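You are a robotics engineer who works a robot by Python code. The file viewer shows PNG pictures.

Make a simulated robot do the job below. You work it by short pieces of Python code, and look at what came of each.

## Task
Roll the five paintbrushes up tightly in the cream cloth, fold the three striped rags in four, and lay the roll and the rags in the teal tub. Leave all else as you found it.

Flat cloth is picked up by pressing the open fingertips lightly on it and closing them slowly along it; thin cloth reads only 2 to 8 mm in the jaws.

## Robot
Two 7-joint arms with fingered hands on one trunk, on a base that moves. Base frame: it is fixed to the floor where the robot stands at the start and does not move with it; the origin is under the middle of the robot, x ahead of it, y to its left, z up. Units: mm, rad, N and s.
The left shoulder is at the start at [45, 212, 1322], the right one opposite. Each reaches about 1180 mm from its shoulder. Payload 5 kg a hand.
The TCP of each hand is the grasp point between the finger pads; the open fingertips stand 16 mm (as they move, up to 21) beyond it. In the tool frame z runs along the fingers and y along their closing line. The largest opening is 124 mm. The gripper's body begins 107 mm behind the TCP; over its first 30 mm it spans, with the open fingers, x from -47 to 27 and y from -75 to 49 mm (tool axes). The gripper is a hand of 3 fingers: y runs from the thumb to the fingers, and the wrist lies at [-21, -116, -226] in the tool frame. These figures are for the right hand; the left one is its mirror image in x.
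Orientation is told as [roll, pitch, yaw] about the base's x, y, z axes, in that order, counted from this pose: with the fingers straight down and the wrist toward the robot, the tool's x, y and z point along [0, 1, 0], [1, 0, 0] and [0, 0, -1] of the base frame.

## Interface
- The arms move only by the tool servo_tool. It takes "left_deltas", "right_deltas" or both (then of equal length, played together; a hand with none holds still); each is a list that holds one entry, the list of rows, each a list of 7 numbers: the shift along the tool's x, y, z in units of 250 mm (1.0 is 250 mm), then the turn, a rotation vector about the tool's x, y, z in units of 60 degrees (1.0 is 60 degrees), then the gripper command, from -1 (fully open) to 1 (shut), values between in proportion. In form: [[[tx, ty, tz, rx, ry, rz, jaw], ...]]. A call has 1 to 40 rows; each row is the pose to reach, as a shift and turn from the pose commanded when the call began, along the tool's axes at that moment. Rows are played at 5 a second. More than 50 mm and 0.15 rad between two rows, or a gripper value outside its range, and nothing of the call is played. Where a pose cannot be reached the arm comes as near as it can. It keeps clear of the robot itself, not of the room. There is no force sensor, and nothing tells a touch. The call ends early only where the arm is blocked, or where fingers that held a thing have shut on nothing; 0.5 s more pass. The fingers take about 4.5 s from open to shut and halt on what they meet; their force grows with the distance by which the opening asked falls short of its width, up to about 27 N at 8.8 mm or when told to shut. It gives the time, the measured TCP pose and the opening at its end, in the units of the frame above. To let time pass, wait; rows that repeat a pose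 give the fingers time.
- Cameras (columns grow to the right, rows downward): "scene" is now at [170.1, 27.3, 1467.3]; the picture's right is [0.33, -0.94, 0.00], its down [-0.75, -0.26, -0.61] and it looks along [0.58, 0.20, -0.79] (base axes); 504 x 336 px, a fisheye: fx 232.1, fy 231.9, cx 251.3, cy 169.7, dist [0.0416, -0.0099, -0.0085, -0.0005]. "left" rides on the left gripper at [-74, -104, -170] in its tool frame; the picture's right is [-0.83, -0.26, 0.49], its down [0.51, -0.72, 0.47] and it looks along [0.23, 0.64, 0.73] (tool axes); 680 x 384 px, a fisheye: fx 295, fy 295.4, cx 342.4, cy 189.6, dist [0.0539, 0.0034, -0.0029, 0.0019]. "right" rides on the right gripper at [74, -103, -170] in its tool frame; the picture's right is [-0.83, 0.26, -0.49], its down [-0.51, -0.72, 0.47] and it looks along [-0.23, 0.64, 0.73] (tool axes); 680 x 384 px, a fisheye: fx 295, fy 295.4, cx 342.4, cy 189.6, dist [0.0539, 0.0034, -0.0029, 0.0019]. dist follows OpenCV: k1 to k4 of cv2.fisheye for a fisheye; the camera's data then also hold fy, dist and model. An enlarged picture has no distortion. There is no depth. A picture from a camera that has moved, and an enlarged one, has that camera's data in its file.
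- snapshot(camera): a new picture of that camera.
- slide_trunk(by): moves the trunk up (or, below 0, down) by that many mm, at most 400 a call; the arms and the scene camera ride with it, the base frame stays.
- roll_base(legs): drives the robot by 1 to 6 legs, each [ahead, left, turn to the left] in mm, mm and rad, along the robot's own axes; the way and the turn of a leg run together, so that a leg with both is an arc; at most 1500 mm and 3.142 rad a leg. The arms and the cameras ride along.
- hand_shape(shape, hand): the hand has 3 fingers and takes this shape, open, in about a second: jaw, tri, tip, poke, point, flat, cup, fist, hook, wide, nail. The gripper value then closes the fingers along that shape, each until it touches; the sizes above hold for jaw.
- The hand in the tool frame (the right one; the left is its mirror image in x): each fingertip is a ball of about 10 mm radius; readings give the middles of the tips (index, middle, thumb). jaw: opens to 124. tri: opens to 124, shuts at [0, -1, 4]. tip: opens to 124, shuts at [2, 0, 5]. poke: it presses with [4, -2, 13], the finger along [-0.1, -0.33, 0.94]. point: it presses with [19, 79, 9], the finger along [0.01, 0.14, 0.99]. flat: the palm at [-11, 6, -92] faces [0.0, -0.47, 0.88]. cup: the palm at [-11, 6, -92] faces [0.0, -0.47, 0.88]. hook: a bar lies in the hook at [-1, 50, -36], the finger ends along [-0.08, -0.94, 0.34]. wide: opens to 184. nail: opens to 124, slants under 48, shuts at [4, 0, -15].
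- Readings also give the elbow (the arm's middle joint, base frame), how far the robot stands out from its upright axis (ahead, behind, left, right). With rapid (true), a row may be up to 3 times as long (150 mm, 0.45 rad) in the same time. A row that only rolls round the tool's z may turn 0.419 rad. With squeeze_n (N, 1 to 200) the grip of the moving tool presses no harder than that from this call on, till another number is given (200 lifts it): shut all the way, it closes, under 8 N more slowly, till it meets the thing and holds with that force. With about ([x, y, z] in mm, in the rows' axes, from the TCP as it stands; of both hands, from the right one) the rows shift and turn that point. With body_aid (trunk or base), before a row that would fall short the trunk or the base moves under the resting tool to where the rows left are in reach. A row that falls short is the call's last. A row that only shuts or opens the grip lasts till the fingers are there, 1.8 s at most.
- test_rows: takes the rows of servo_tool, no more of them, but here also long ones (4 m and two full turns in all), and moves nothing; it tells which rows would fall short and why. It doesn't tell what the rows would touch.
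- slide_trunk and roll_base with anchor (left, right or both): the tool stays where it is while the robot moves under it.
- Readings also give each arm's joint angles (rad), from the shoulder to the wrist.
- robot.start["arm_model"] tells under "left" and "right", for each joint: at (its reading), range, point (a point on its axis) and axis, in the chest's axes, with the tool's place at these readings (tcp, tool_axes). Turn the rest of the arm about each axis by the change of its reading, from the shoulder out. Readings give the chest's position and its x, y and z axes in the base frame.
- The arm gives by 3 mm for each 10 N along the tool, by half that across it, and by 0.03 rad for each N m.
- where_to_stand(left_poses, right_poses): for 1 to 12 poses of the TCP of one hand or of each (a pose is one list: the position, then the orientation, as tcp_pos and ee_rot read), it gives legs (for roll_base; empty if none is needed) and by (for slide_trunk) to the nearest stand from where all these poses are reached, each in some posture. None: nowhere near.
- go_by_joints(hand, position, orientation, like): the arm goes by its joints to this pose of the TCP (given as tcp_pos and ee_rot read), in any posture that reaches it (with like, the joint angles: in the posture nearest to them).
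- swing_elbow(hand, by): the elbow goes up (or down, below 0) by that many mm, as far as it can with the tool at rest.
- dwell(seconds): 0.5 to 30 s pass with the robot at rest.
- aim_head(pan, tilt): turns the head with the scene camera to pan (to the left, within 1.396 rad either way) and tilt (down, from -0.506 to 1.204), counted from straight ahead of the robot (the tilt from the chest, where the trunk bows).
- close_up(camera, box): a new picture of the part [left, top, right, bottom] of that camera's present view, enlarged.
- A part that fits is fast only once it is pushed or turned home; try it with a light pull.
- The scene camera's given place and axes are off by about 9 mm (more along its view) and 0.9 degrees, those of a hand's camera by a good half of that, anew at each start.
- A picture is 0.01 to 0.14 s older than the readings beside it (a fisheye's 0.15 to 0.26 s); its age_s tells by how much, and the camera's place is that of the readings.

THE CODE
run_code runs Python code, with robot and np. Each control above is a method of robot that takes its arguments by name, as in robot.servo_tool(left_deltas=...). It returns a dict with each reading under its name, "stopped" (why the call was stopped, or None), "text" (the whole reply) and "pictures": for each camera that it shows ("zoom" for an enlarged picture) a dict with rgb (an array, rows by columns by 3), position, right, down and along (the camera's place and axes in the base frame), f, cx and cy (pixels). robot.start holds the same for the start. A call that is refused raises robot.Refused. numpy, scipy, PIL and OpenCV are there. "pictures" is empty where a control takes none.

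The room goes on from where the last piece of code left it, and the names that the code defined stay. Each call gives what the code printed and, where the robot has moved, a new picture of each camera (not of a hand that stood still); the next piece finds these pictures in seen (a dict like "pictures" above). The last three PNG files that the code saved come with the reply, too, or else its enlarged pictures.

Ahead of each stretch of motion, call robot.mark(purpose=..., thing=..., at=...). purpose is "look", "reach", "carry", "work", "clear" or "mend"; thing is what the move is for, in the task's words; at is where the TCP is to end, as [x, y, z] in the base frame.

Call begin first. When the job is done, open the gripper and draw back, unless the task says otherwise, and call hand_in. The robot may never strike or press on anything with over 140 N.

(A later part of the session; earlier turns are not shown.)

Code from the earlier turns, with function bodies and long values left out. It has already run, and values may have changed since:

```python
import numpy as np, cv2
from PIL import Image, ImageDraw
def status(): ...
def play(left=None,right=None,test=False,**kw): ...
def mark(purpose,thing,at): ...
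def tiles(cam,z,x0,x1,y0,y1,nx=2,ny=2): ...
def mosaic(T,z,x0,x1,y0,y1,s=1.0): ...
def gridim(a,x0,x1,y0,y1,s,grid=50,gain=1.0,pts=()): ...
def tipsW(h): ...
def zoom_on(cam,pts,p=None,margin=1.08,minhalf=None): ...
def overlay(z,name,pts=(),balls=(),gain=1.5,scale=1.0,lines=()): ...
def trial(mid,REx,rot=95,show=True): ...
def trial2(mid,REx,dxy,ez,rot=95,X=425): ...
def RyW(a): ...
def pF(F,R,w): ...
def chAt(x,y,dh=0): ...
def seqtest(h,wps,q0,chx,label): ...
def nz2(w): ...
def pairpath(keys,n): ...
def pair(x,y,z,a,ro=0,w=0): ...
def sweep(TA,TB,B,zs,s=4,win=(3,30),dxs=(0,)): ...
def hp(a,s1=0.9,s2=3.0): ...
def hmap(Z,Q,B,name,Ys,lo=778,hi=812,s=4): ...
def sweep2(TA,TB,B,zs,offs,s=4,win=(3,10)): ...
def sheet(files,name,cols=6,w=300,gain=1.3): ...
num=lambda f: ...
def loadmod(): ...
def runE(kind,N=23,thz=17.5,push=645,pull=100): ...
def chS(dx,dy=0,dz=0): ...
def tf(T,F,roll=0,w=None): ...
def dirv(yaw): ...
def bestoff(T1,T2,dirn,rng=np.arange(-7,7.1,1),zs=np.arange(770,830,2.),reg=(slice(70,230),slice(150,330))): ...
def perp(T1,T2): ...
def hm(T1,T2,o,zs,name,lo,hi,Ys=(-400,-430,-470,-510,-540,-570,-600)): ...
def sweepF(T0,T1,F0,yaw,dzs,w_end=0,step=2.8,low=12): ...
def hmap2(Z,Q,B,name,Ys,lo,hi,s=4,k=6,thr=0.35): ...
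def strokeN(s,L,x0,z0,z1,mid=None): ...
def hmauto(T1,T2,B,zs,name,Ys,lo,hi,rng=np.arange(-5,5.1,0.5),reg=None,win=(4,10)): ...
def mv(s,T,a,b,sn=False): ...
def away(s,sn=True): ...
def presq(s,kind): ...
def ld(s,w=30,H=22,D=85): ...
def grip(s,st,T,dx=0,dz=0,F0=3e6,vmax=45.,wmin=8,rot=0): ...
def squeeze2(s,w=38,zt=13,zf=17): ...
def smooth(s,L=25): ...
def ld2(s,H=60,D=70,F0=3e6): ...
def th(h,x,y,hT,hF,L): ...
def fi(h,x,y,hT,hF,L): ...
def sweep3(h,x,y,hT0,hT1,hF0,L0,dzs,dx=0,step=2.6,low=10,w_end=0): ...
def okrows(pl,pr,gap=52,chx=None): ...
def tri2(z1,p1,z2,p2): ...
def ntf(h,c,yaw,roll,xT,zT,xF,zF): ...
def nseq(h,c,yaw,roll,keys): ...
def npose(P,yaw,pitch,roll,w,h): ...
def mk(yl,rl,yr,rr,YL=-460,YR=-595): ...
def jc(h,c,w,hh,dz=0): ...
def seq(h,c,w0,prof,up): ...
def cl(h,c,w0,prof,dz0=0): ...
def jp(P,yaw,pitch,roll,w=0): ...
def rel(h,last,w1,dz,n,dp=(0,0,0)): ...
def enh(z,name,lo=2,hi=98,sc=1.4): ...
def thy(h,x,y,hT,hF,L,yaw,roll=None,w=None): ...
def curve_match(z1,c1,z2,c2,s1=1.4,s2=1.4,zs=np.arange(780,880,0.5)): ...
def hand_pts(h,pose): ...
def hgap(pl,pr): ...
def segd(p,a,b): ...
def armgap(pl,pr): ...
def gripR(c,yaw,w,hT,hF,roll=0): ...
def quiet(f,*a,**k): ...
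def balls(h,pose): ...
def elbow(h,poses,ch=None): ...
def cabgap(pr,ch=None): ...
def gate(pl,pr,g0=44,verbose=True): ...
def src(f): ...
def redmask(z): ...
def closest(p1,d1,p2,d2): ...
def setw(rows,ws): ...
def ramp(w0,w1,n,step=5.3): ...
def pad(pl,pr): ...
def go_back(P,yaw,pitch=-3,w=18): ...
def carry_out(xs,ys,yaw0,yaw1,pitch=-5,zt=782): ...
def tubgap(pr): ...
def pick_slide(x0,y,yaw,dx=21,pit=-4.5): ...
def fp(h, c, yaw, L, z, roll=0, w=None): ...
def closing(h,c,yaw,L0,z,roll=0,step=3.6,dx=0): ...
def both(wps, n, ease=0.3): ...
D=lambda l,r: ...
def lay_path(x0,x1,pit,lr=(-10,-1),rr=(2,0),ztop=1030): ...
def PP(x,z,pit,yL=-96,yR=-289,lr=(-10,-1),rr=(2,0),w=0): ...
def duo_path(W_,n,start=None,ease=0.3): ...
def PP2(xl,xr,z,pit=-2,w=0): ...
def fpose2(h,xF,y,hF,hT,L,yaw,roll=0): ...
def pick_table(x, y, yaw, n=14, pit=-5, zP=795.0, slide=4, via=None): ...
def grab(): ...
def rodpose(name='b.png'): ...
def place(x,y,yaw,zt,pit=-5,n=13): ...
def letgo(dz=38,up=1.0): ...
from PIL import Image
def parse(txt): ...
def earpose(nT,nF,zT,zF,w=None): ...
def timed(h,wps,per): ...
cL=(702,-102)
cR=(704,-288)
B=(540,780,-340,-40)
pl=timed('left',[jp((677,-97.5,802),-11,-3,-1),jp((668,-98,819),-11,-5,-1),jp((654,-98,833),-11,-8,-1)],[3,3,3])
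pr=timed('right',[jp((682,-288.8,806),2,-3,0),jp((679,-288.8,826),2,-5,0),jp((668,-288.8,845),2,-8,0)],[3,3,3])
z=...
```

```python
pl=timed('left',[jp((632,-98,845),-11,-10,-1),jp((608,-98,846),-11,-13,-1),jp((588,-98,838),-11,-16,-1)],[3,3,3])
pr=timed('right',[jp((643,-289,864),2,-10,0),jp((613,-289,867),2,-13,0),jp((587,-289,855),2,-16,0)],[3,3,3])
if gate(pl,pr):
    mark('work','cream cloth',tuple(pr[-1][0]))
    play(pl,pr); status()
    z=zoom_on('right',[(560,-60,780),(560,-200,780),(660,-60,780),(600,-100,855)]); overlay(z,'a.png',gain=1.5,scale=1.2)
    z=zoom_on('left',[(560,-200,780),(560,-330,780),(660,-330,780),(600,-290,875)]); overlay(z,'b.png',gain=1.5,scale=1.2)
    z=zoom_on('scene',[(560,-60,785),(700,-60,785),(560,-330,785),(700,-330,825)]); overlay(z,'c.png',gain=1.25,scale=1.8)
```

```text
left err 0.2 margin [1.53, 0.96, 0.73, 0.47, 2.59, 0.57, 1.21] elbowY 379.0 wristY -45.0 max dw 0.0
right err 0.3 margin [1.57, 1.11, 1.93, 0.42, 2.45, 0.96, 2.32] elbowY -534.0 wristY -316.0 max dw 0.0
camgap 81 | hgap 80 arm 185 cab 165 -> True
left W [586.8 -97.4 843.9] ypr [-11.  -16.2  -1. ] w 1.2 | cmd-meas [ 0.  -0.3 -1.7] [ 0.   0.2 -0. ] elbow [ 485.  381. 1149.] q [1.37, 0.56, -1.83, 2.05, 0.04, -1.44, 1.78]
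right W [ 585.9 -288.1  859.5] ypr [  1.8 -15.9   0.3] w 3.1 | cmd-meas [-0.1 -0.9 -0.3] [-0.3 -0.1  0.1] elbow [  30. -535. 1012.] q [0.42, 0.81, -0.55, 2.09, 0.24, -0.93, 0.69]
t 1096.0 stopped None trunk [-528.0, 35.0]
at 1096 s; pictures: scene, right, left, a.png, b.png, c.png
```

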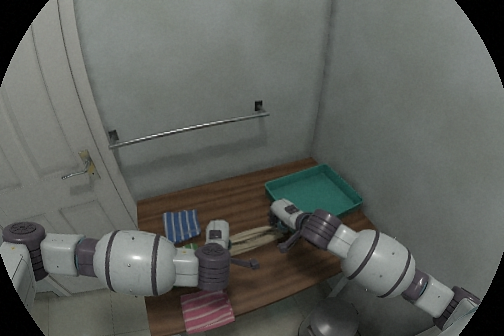

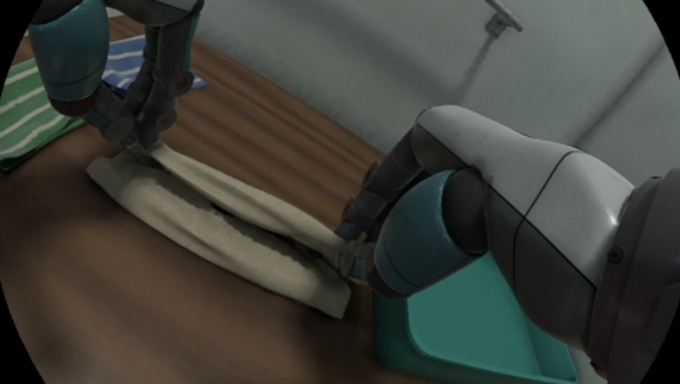

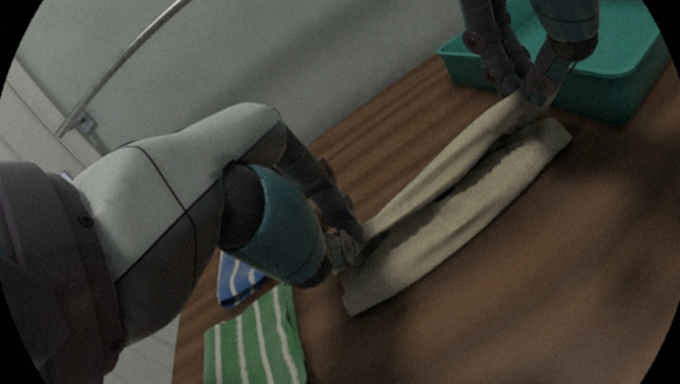

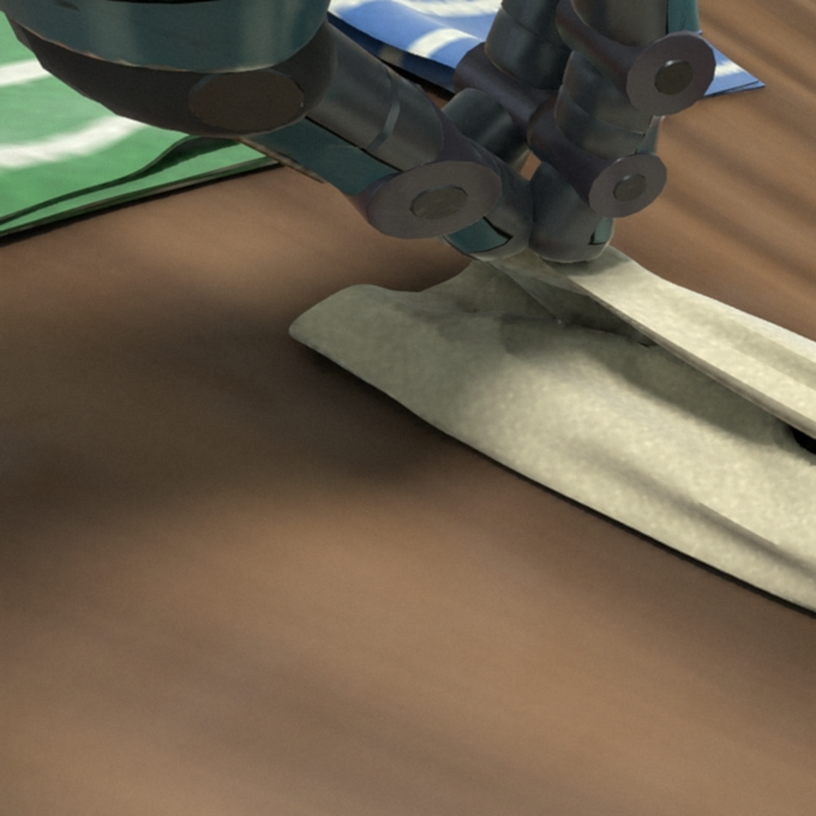

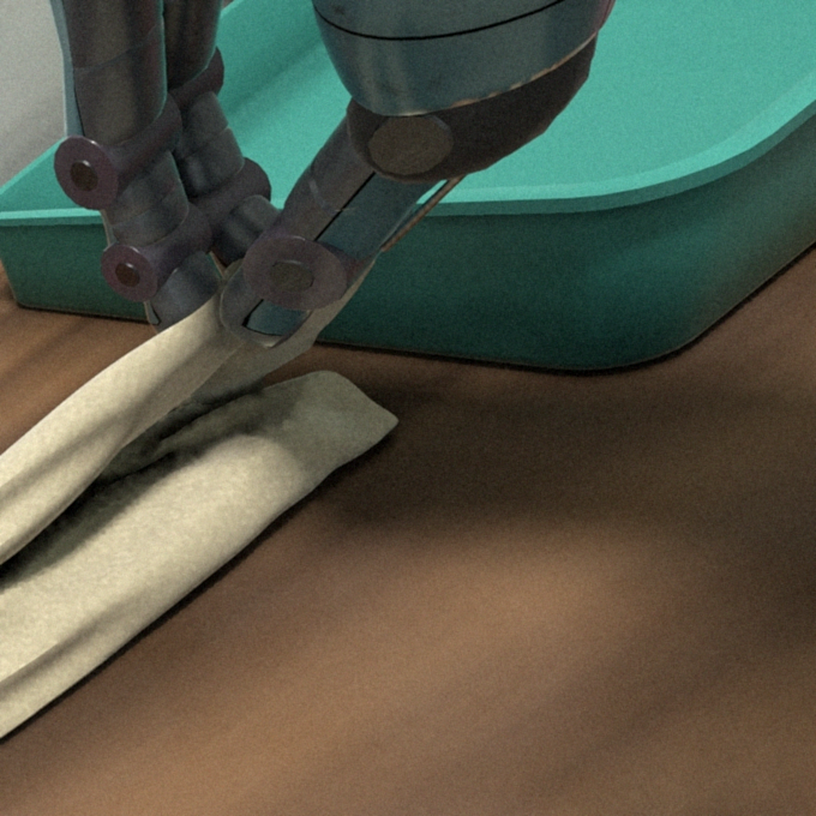

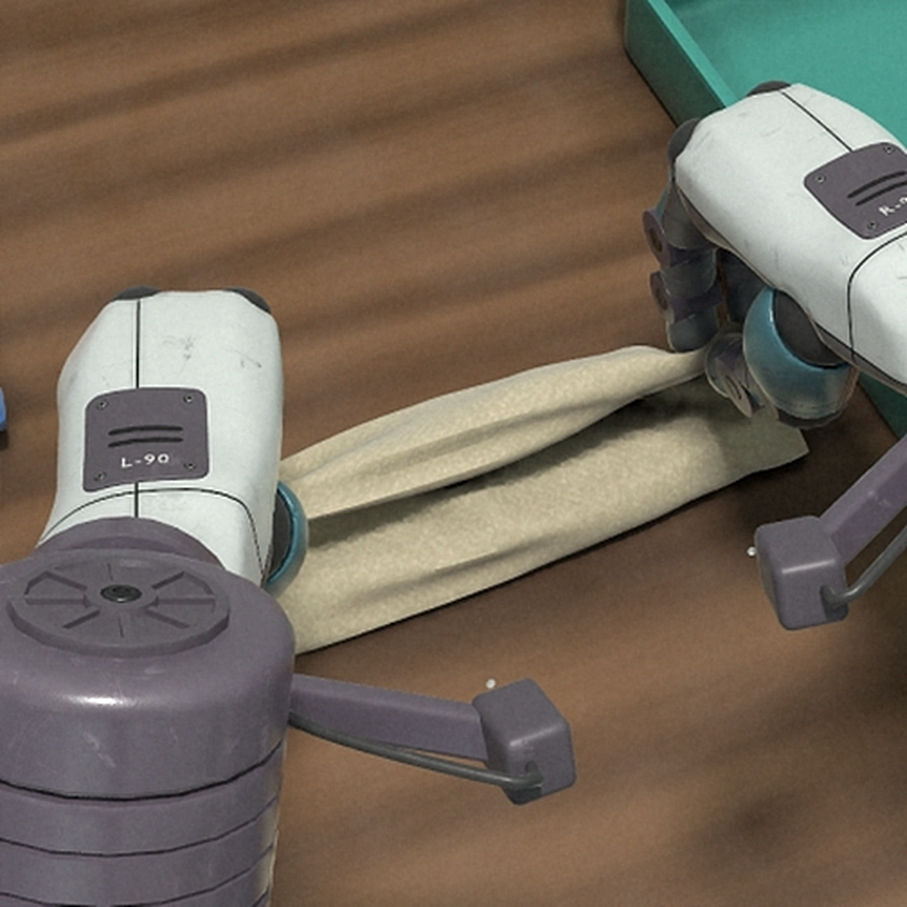

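```python
pl=timed('left',[jp((577,-98,830),-11,-18,-1),jp((570,-98,823),-11,-18,-1)],[3,3])
pr=timed('right',[jp((569,-289,838),2,-19,0),jp((559,-289,818),2,-20,0)],[3,3])
if gate(pl,pr):
    mark('work','cream cloth',tuple(pr[-1][0]))
    play(pl,pr); status()
    B=(520,680,-340,-40)
    gridim(mosaic(tiles('right',800,*B,2,2),800,*B,s=3.4),*B,3.4,grid=10,gain=1.4).save('a.png')
    z=zoom_on('left',[(540,-200,780),(540,-330,780),(660,-330,780),(600,-290,845)]); overlay(z,'b.png',gain=1.5,scale=1.2)
    z=zoom_on('scene',[(540,-60,785),(680,-60,785),(540,-330,785),(680,-330,825)]); overlay(z,'c.png',gain=1.25,scale=1.8)
```

```text
left err 0.1 margin [1.61, 0.95, 0.71, 0.46, 2.82, 0.53, 1.18] elbowY 378.0 wristY -39.0 max dw 0.0
right err 0.2 margin [1.42, 1.21, 2.02, 0.41, 2.66, 1.11, 2.25] elbowY -534.0 wristY -317.0 max dw 0.0
camgap 82 | hgap 82 arm 185 cab 143 -> True
left W [568.2 -97.4 828.3] ypr [-10.9 -17.9  -1.1] w 1.2 | cmd-meas [ 0.4 -0.2 -1.1] [ 0.1 -0.1 -0.1] elbow [ 480.  378. 1135.] q [1.34, 0.55, -1.86, 2.06, -0.04, -1.48, 1.82]
right W [ 557.1 -288.3  821.4] ypr [  1.9 -19.8   0.1] w 3.1 | cmd-meas [ 0.4 -0.8  0.7] [-0.1 -0.2  0.1] elbow [ -17. -526. 1003.] q [0.28, 0.81, -0.52, 2.09, 0.08, -0.79, 0.76]
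t 1097.7 stopped None trunk [-528.0, 35.0]
at 1100 s; pictures: scene, right, left, a.png, b.png, c.png
```

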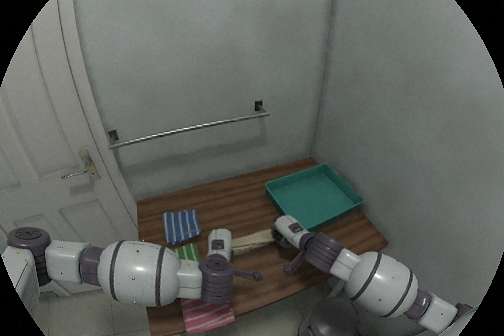

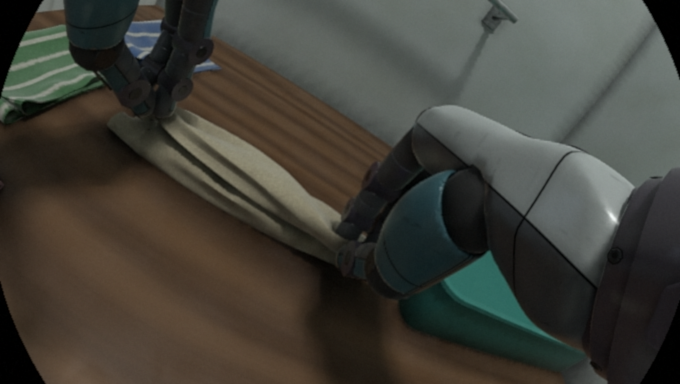

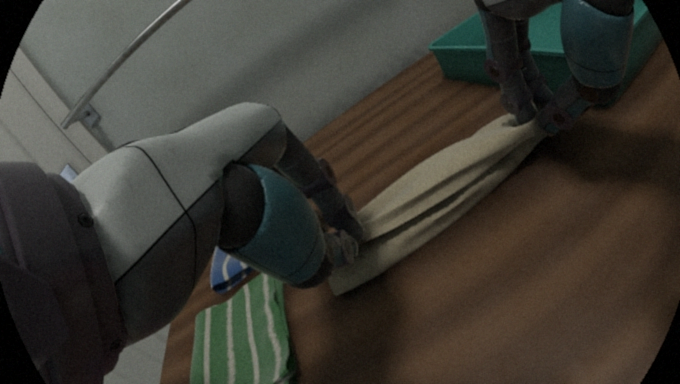

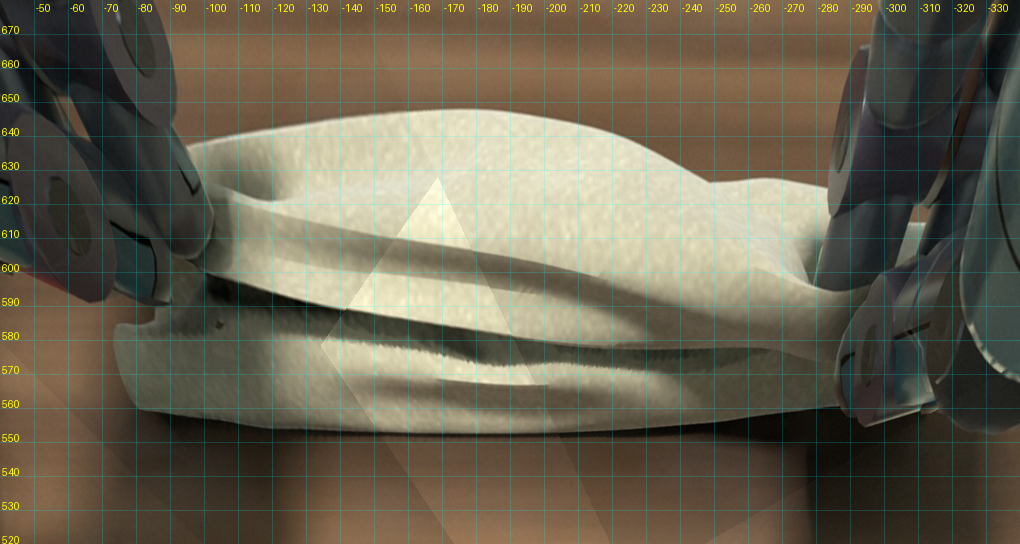

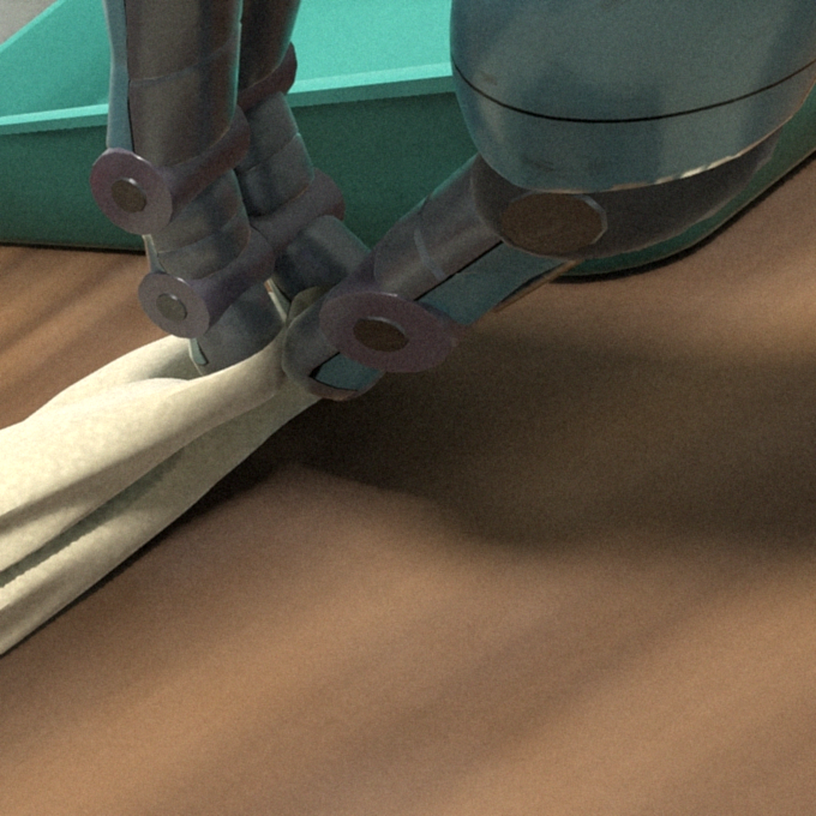

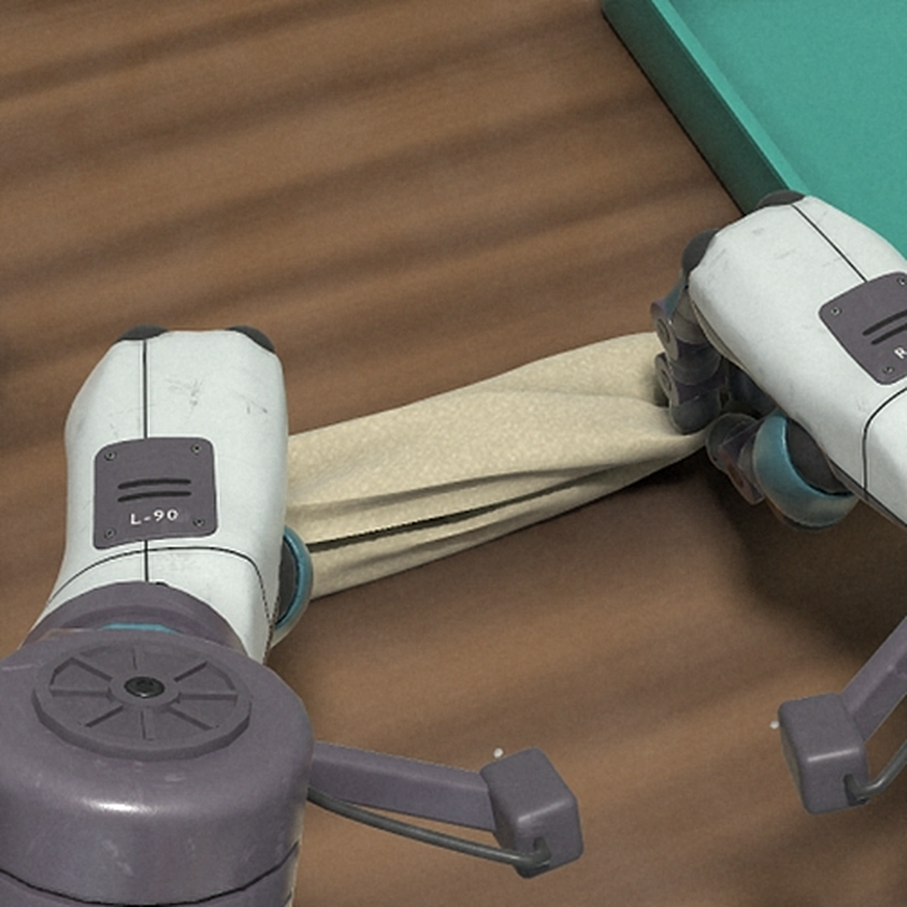

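```python
def rel(h,P0,yaw,pit,roll):
    out=[]
    for w,dx,dz,pt in ((5,0,0,pit),(10.5,-2,0,pit),(16,-5,1,pit+1),(21.5,-8,4,pit+3),(27,-10,11,pit+6),(30,-10,22,pit+9),(30,-6,36,pit+12),(30,2,48,pit+15),(30,12,56,pit+17)):
        out.append(jp(np.array(P0,float)+[dx,0,dz],yaw,pt,roll,w))
    return out
pl=rel('left',(570,-98,823),-11,-18,-1); pr=rel('right',(559,-289,818),2,-20,0)
if gate(pl,pr):
    mark('clear','cream cloth',tuple(pr[-1][0]))
    play(pl,pr); status()
    B=(520,680,-340,-40)
    gridim(mosaic(tiles('right',800,*B,2,2),800,*B,s=3.4),*B,3.4,grid=10,gain=1.4).save('a.png')
    gridim(mosaic(tiles('left',798,*B,2,2),798,*B,s=3.4),*B,3.4,grid=10,gain=1.4).save('b.png')
    z=zoom_on('scene',[(540,-60,785),(680,-60,785),(540,-330,785),(680,-330,825)]); overlay(z,'c.png',gain=1.25,scale=1.8)
```

```text
left err 0.1 margin [1.5, 0.94, 0.7, 0.42, 2.4, 0.53, 1.18] elbowY 377.0 wristY -50.0 max dw 5.5
right err 0.1 margin [1.42, 1.21, 1.96, 0.38, 2.38, 0.82, 2.24] elbowY -551.0 wristY -317.0 max dw 5.5
camgap 73 | hgap 73 arm 174 cab 144 -> True
left W [581.9 -97.5 885.1] ypr [-11.   -1.1  -0.9] w 28.1 | cmd-meas [ 0.  -0.4 -1.7] [-0.1  0.1  0. ] elbow [ 501.  385. 1189.] q [1.46, 0.57, -1.72, 2.06, 0.46, -1.41, 1.64]
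right W [ 571.1 -289.   877.4] ypr [ 1.8 -3.2 -0.1] w 29.8 | cmd-meas [-0.4 -0.   1. ] [0.1 0.2 0.2] elbow [  72. -547. 1031.] q [0.56, 0.83, -0.6, 2.1, 0.47, -1.19, 0.63]
t 1103.0 stopped None trunk [-528.0, 35.0]
at 1103 s; pictures: scene, right, left, a.png, b.png, c.png
```

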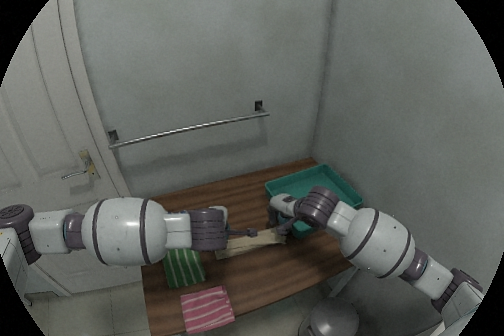

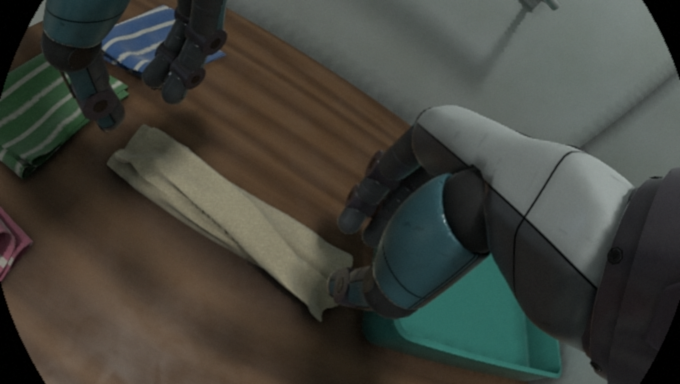

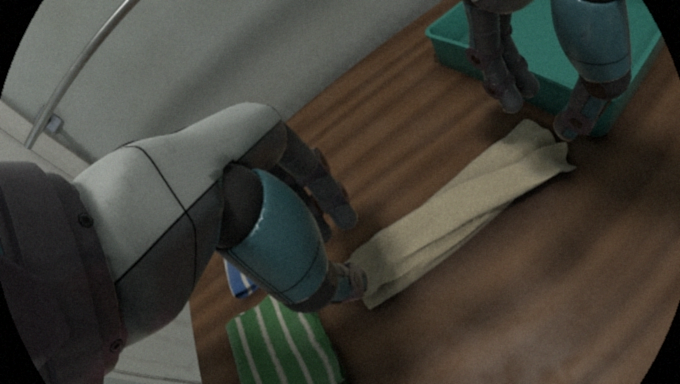

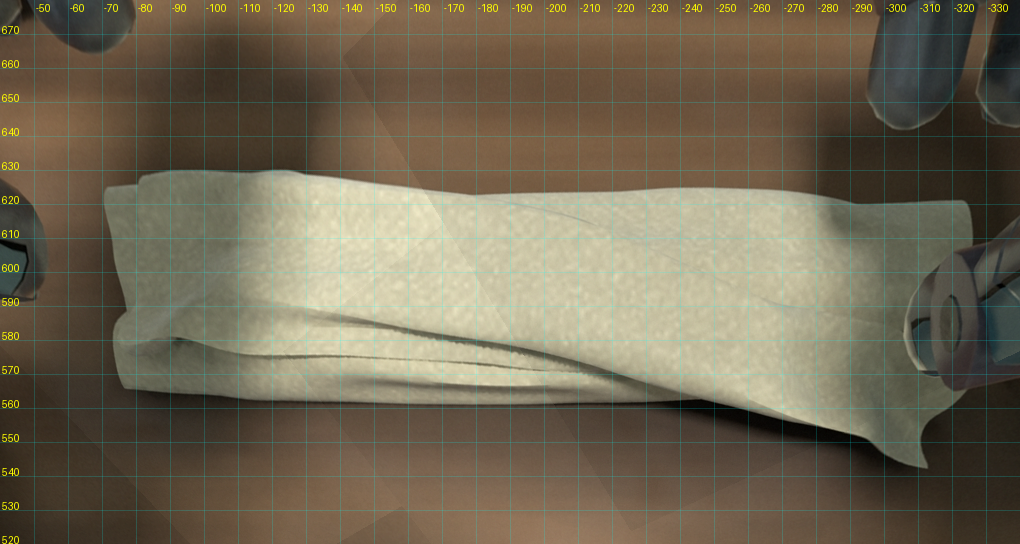

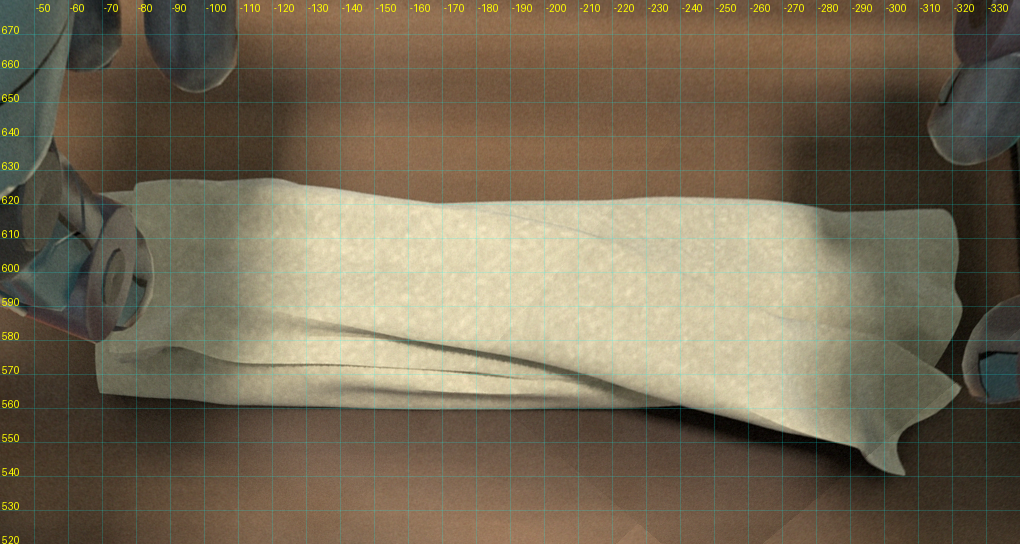

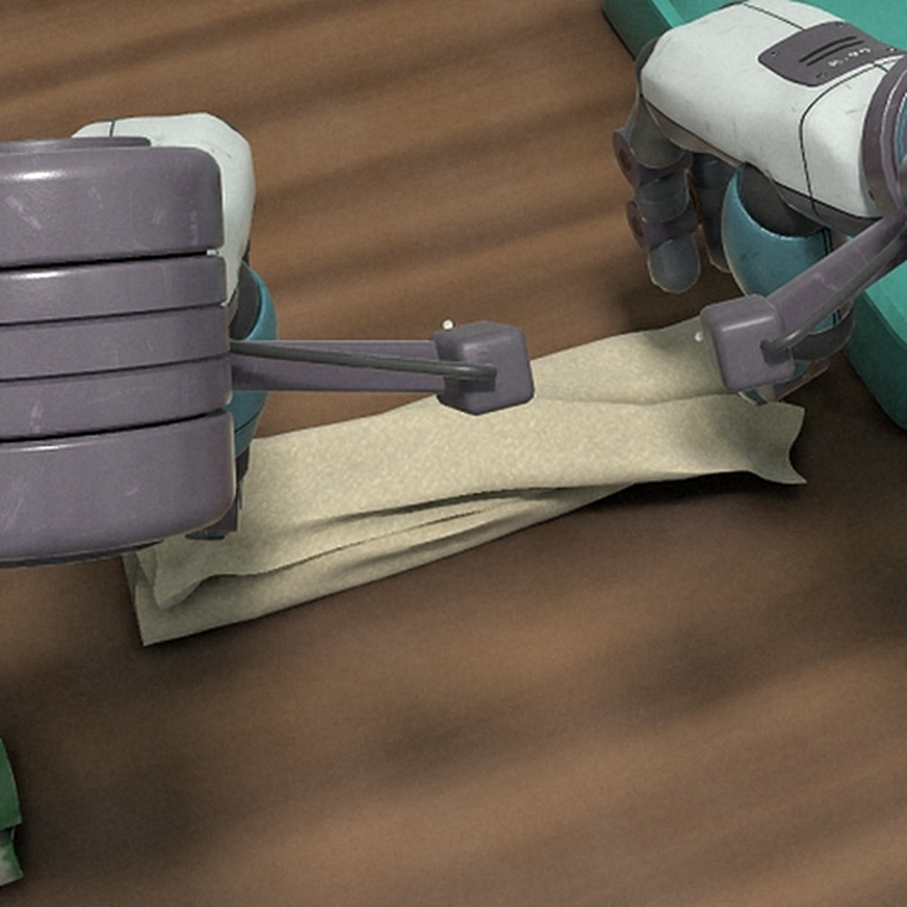

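```python
import cv2
from scipy import ndimage as ndi
def hp(a,s1=1.0,s2=4.0):
    g=a.astype(np.float32).mean(2); g=np.log(g+8); return cv2.GaussianBlur(g,(0,0),s1)-cv2.GaussianBlur(g,(0,0),s2)
def ncc(a,b,s):
    f=lambda x: cv2.GaussianBlur(x,(0,0),s)
    return f(a*b)/np.sqrt(f(a*a)*f(b*b)+1e-12)
def stereo(B,z0=778,z1=840,dz=1.5,s=3,nx=1,ny=3,off=(0,0),win=7,T=None):
    if T is None: T=(tiles('left',800,*B,nx,ny),tiles('right',800,*B,nx,ny))
    zs=np.arange(z0,z1,dz); C=[]
    for z in zs:
        a=mosaic(T[0],z-2,B[0]+off[0],B[1]+off[0],B[2]+off[1],B[3]+off[1],s=s); b=mosaic(T[1],z,*B,s=s)
        h=min(a.shape[0],b.shape[0]); w=min(a.shape[1],b.shape[1])
        C.append(ncc(np.tanh(hp(a[:h,:w])/0.02),np.tanh(hp(b[:h,:w])/0.02),win))
    C=np.array(C); return zs,C,T
B=(520,660,-340,-50)
T=(tiles('left',800,*B,2,3),tiles('right',800,*B,2,3))
print([np.round(t[0]['position']) for t in T])
# find the offset across the baseline that gives the best match
best=[]
for ox in np.arange(-6,2.1,1.0):
    zs,C,_=stereo(B,795,830,2.5,off=(ox,0),T=T); m=C.max(0)[120:280,150:750].mean(); best.append((round(float(m),3),ox))
print(best)
```

```text
[array([ 462., -144., 1057.]), array([ 457., -216., 1040.])]
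[(0.223, np.float64(-6.0)), (0.225, np.float64(-5.0)), (0.453, np.float64(-4.0)), (0.672, np.float64(-3.0)), (0.458, np.float64(-2.0)), (0.371, np.float64(-1.0)), (0.301, np.float64(0.0)), (0.258, np.float64(1.0)), (0.223, np.float64(2.0))]
at 1103 s; pictures: 3548_zoom.png, 3549_zoom.png, 3550_zoom.png
```

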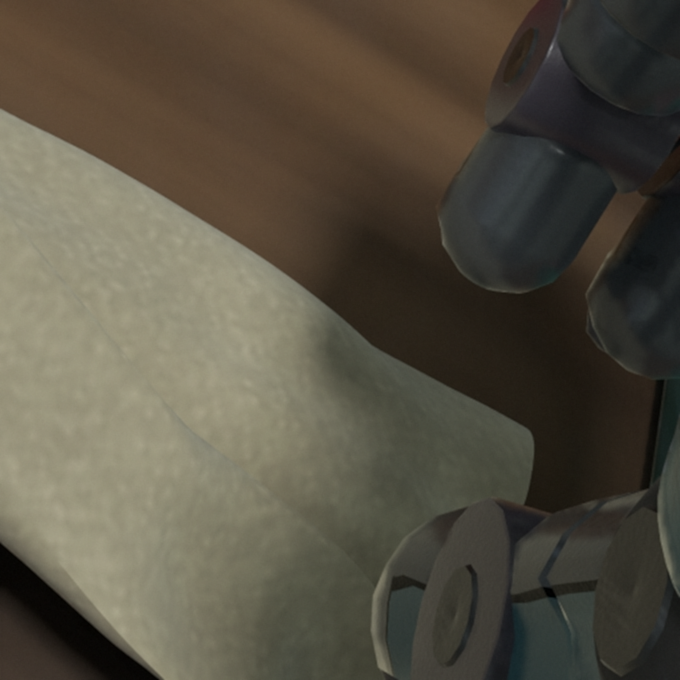

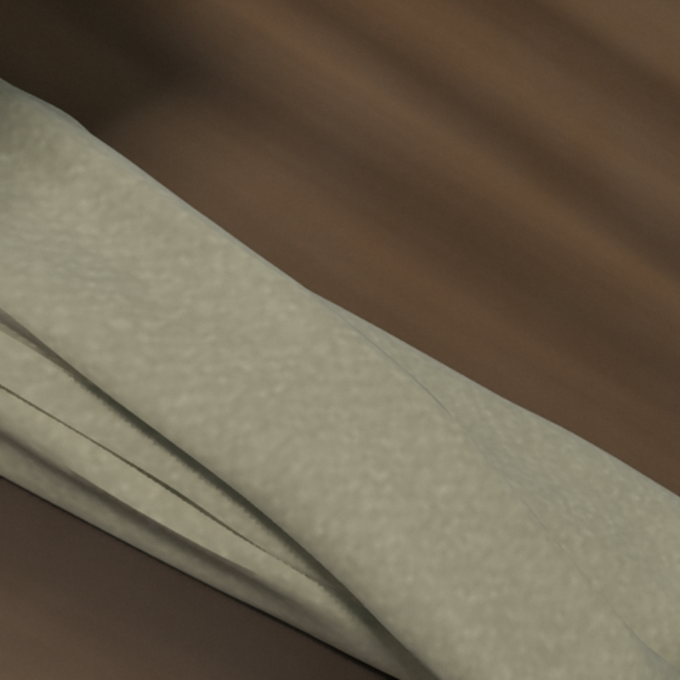

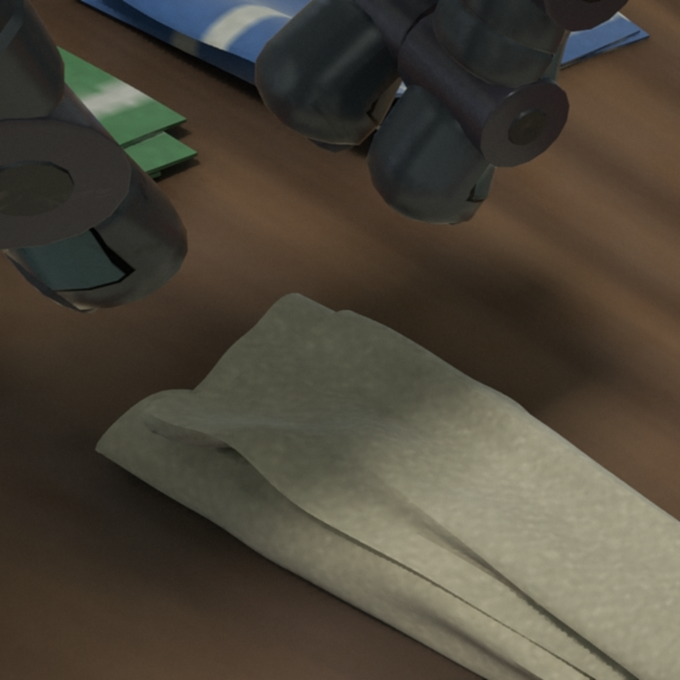

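```python
def hmap(B,T,off,name='a.png',z0=780,z1=842,s=3,thr=0.4,win=6,step=10):
    zs,C,_=stereo(B,z0,z1,1.5,s=s,off=off,T=T,win=win)
    # every plane gives true X,Y for points on it: keep the best z of each column
    Cs=ndi.gaussian_filter1d(C,0.7,axis=0); k=Cs.argmax(0); m=Cs.max(0); H=zs[k]
    img=cv2.applyColorMap(np.clip((H-z0)/(z1-z0)*255,0,255).astype(np.uint8),cv2.COLORMAP_TURBO)[:,:,::-1].copy(); img[m<thr]=0
    im=gridim(img,*B,s,grid=10); d=ImageDraw.Draw(im)
    for x in np.arange(B[0]+5,B[1],step):
        for y in np.arange(B[2]+5,B[3],step):
            r_,c_=int((B[1]-x)*s),int((B[3]-y)*s)
            if r_<H.shape[0] and c_<H.shape[1] and m[r_,c_]>thr: d.text((c_-6,r_-5),str(int(round(H[r_,c_]-783))),fill=(255,255,255) if not 0.3<(H[r_,c_]-z0)/(z1-z0)<0.75 else (0,0,0))
    im.save(name); return H,m
H,m=hmap(B,T,(-3,3),s=3.6)
```

```text
at 1103 s; pictures: a.png
```

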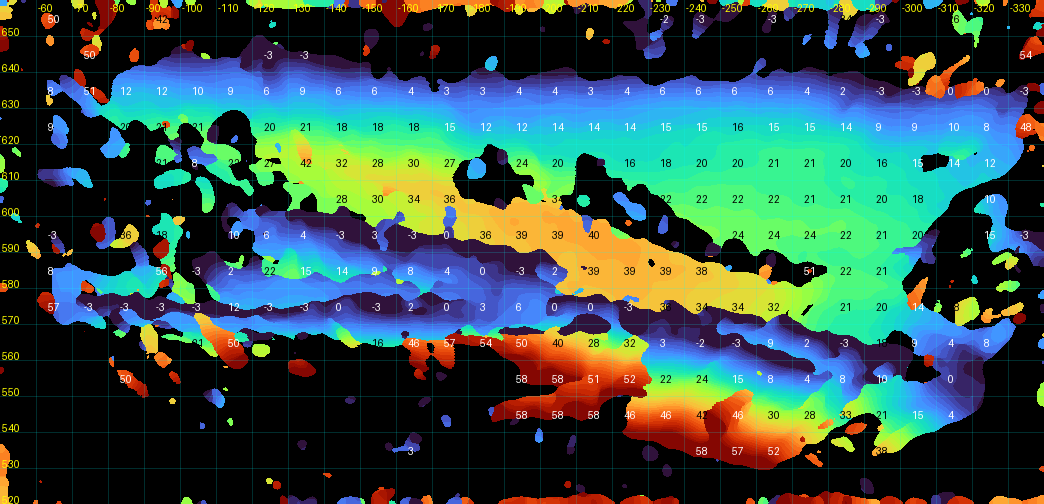

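```python
def hmap2(B,T,off,name='a.png',z0=778,z1=850,s=3.6,thr=0.45,win=6,step=10,zref=805,dz=1.0,zbase=783):
    cam=np.array(T[1][0]['position']); zs=np.arange(z0,z1,dz); C=[]
    def Bz(z):
        k=(cam[2]-z)/(cam[2]-zref); return (cam[0]+(B[0]-cam[0])*k,cam[0]+(B[1]-cam[0])*k,cam[1]+(B[2]-cam[1])*k,cam[1]+(B[3]-cam[1])*k),k
    ref=mosaic(T[1],zref,*B,s=s); h,w=ref.shape[:2]
    def feat(a):
        g=np.log(a.astype(np.float32).mean(2)+8); g=cv2.GaussianBlur(g,(0,0),1.3)
        d=g-cv2.GaussianBlur(g,(17,1),4.0); return np.tanh(d/0.015)
    fr=feat(ref)
    for z in zs:
        b,k=Bz(z); a=mosaic(T[0],z-2,b[0]+off[0],b[1]+off[0],b[2]+off[1],b[3]+off[1],s=s/k+1e-9)
        a=cv2.copyMakeBorder(a,0,2,0,2,cv2.BORDER_REPLICATE)[:h,:w]
        C.append(ncc(feat(a),fr,win))
    C=np.array(C); kk=C.argmax(0); m=C.max(0); Z=zs[kk]
    f=ref.astype(float); cloth=(f[...,1]/(f[...,0]+1)>0.9)&(f[...,2]/(f[...,0]+1)>0.6)&(f[...,2]/(f[...,0]+1)<0.95)
    rr,cc=np.nonzero((m>thr)&ndi.binary_erosion(cloth,iterations=2)); z=Z[rr,cc]; k=(cam[2]-z)/(cam[2]-zref)
    X=cam[0]+(B[1]-(rr+.5)/s-cam[0])*k; Y=cam[1]+(B[3]-(cc+.5)/s-cam[1])*k
    P=np.c_[X,Y,z]
    img=np.zeros((h,w,3),np.uint8); col=cv2.applyColorMap(np.clip((z-z0)/(z1-z0-10)*255,0,255).astype(np.uint8)[:,None],cv2.COLORMAP_TURBO)[:,0,::-1]
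    r2=((B[1]-X)*s).astype(int); c2=((B[3]-Y)*s).astype(int); ok=(r2>=0)&(r2<h)&(c2>=0)&(c2<w); o=np.argsort(z[ok]); img[r2[ok][o],c2[ok][o]]=col[ok][o]
    im=gridim(img,*B,s,grid=10); d=ImageDraw.Draw(im)
    for x in np.arange(B[0]+5,B[1],step):
        for y in np.arange(B[2]+5,B[3],step):
            q=(abs(X-x)<2.5)&(abs(Y-y)<2.5)
            if q.sum()>25: d.text((int((B[3]-y)*s)-6,int((B[1]-x)*s)-5),str(int(round(np.median(z[q])-zbase))),fill=(0,0,0) if np.median(z[q])>795 else (255,255,255))
    im.save(name); return P
def sections(P,ys,x0,x1,name='b.png',zb=783,s=4,hh=62,dy=4):
    W_=int((x1-x0)*s); n=len(ys); cols=2; rows=(n+1)//2
    im=Image.new('RGB',(W_*cols+10,int(hh*s)*rows),(30,30,30)); d=ImageDraw.Draw(im)
    for i,y in enumerate(ys):
        ox=(i%2)*(W_+10); oy=(i//2+1)*int(hh*s)-14
        for x in np.arange(np.ceil(x0/10)*10,x1,10): d.line([(ox+(x-x0)*s,oy),(ox+(x-x0)*s,oy-50*s)],fill=(70,70,70)); d.text((ox+(x-x0)*s-8,oy+1),str(int(x)),fill=(255,255,0))
        for z in range(0,51,10): d.line([(ox,oy-z*s),(ox+W_,oy-z*s)],fill=(70,70,70))
        d.text((ox+4,oy-54*s),'Y=%d'%y,fill=(0,255,255))
        for p in P[abs(P[:,1]-y)<dy]: d.point((ox+(p[0]-x0)*s,oy-(p[2]-zb)*s),fill=(255,255,255))
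    im.save(name)
Pc=hmap2(B,T,(-3,3)); sections(Pc,[-90,-115,-145,-180,-215,-250,-280,-300],530,650)
```

```text
at 1103 s; pictures: a.png, b.png
```

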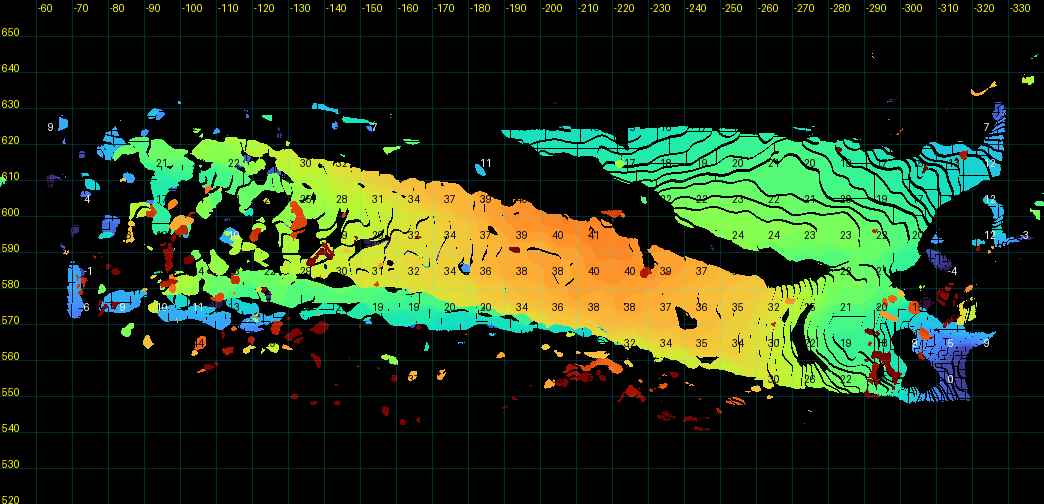

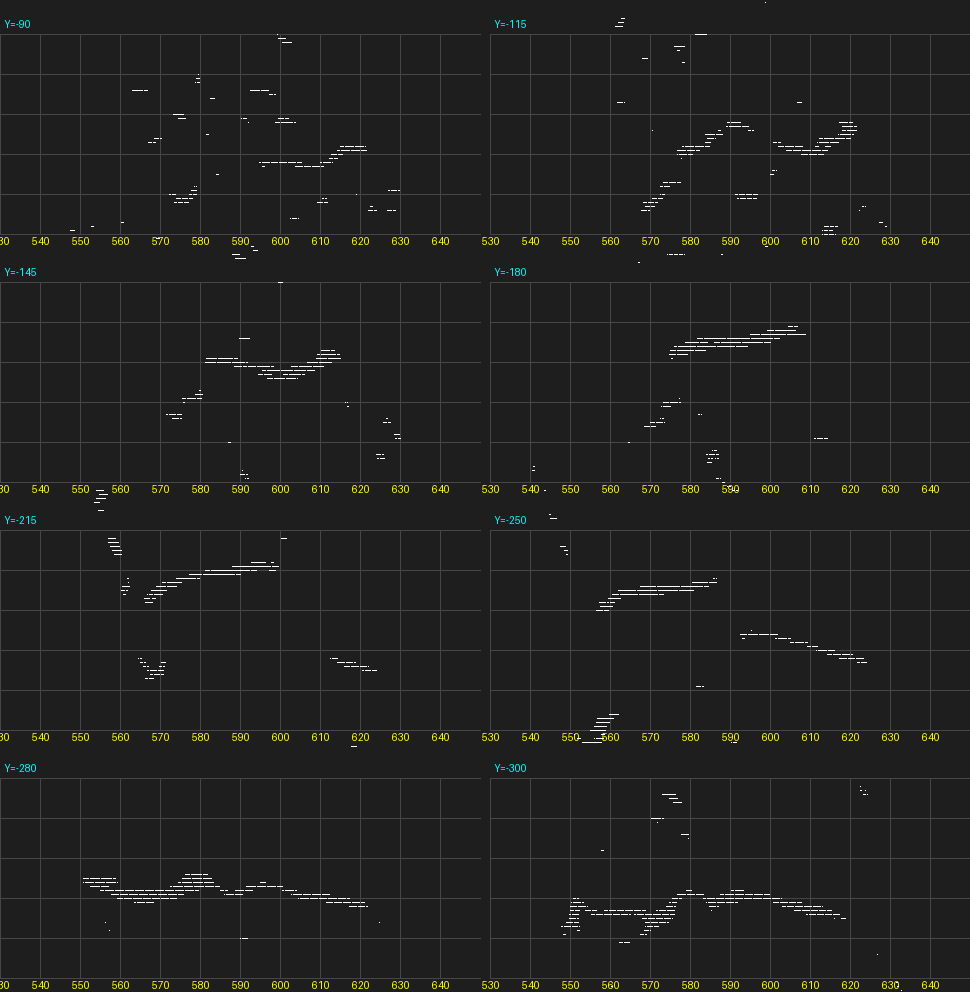

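```python
Bq=(480,560,-80,0)
a=gridim(mosaic(tiles('left',783,*Bq,1,1),783,*Bq,s=6),*Bq,6,grid=10,gain=1.8); b=gridim(mosaic(tiles('right',785,*Bq,1,1),785,*Bq,s=6),*Bq,6,grid=10,gain=1.8)
im=Image.new('RGB',(a.width*2,a.height)); im.paste(a,(0,0)); im.paste(b,(a.width,0)); im.save('a.png')
Bq=(520,600,-380,-290)
a=gridim(mosaic(tiles('left',781,*Bq,1,1),781,*Bq,s=6),*Bq,6,grid=10,gain=2.2); b=gridim(mosaic(tiles('right',783,*Bq,1,1),783,*Bq,s=6),*Bq,6,grid=10,gain=2.2)
im=Image.new('RGB',(a.width*2,a.height)); im.paste(a,(0,0)); im.paste(b,(a.width,0)); im.save('b.png')
Bq=(430,510,-100,-20)
a=gridim(mosaic(tiles('left',783,*Bq,1,1),783,*Bq,s=6),*Bq,6,grid=10,gain=1.8); b=gridim(mosaic(tiles('right',785,*Bq,1,1),785,*Bq,s=6),*Bq,6,grid=10,gain=1.8)
im=Image.new('RGB',(a.width*2,a.height)); im.paste(a,(0,0)); im.paste(b,(a.width,0)); im.save('c.png')
```

```text
at 1103 s; pictures: a.png, b.png, c.png
```

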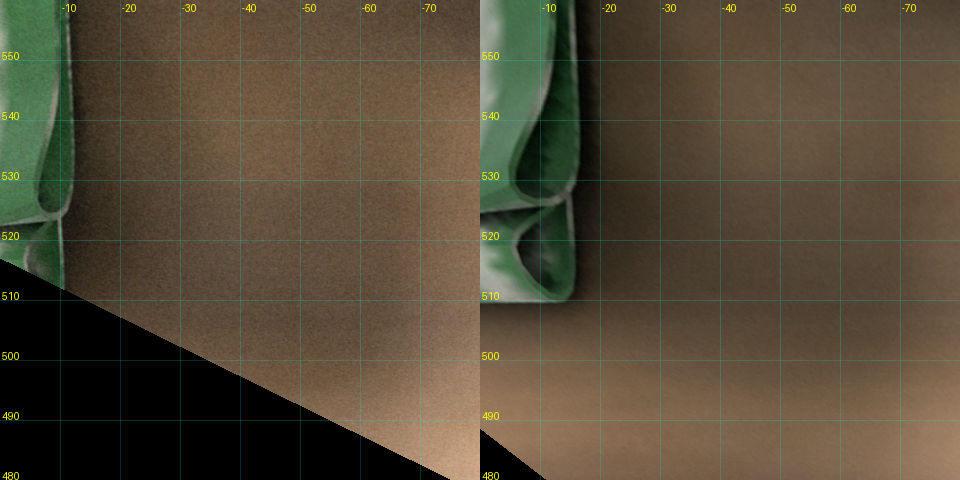

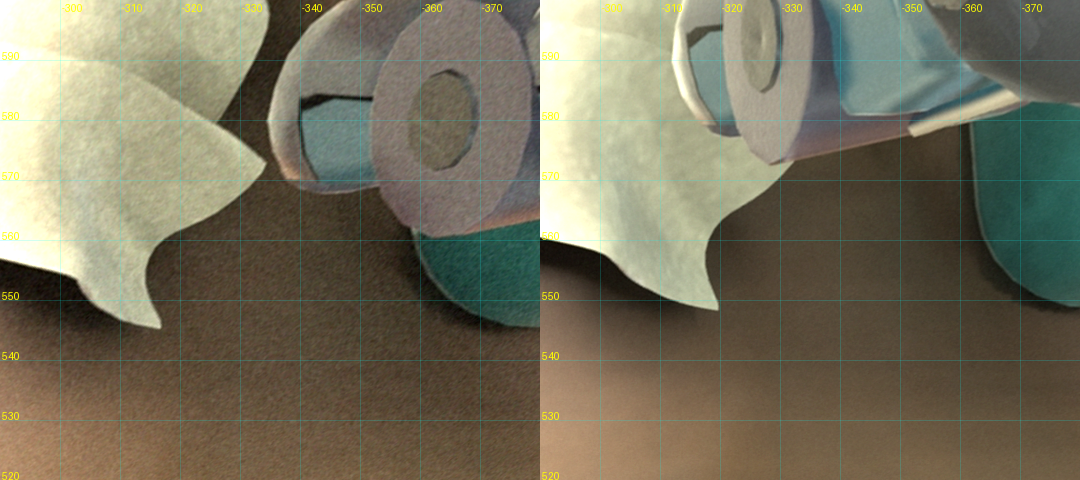

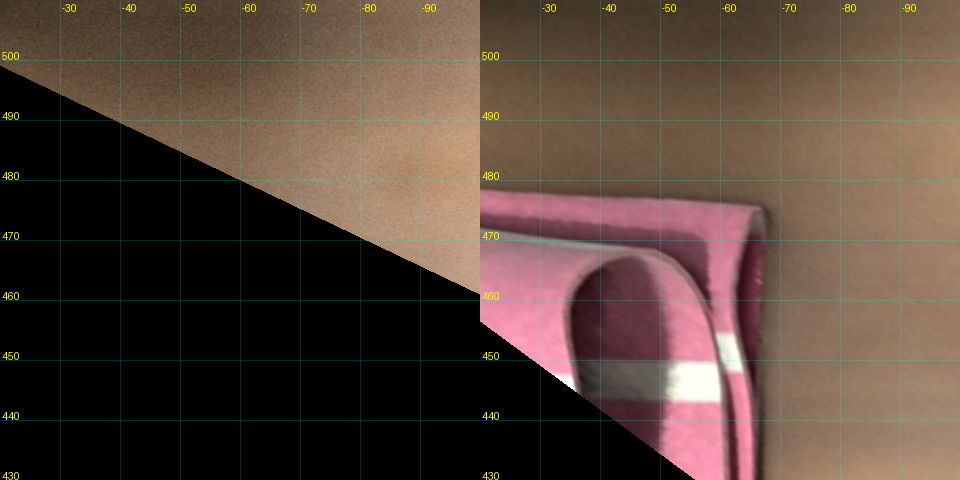

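```python
Pc=hmap2(B,T,(-3,4.4)); sections(Pc,[-100,-115,-145,-180,-215,-230,-250,-280],530,650)
```

```text
at 1103 s; pictures: a.png, b.png
```

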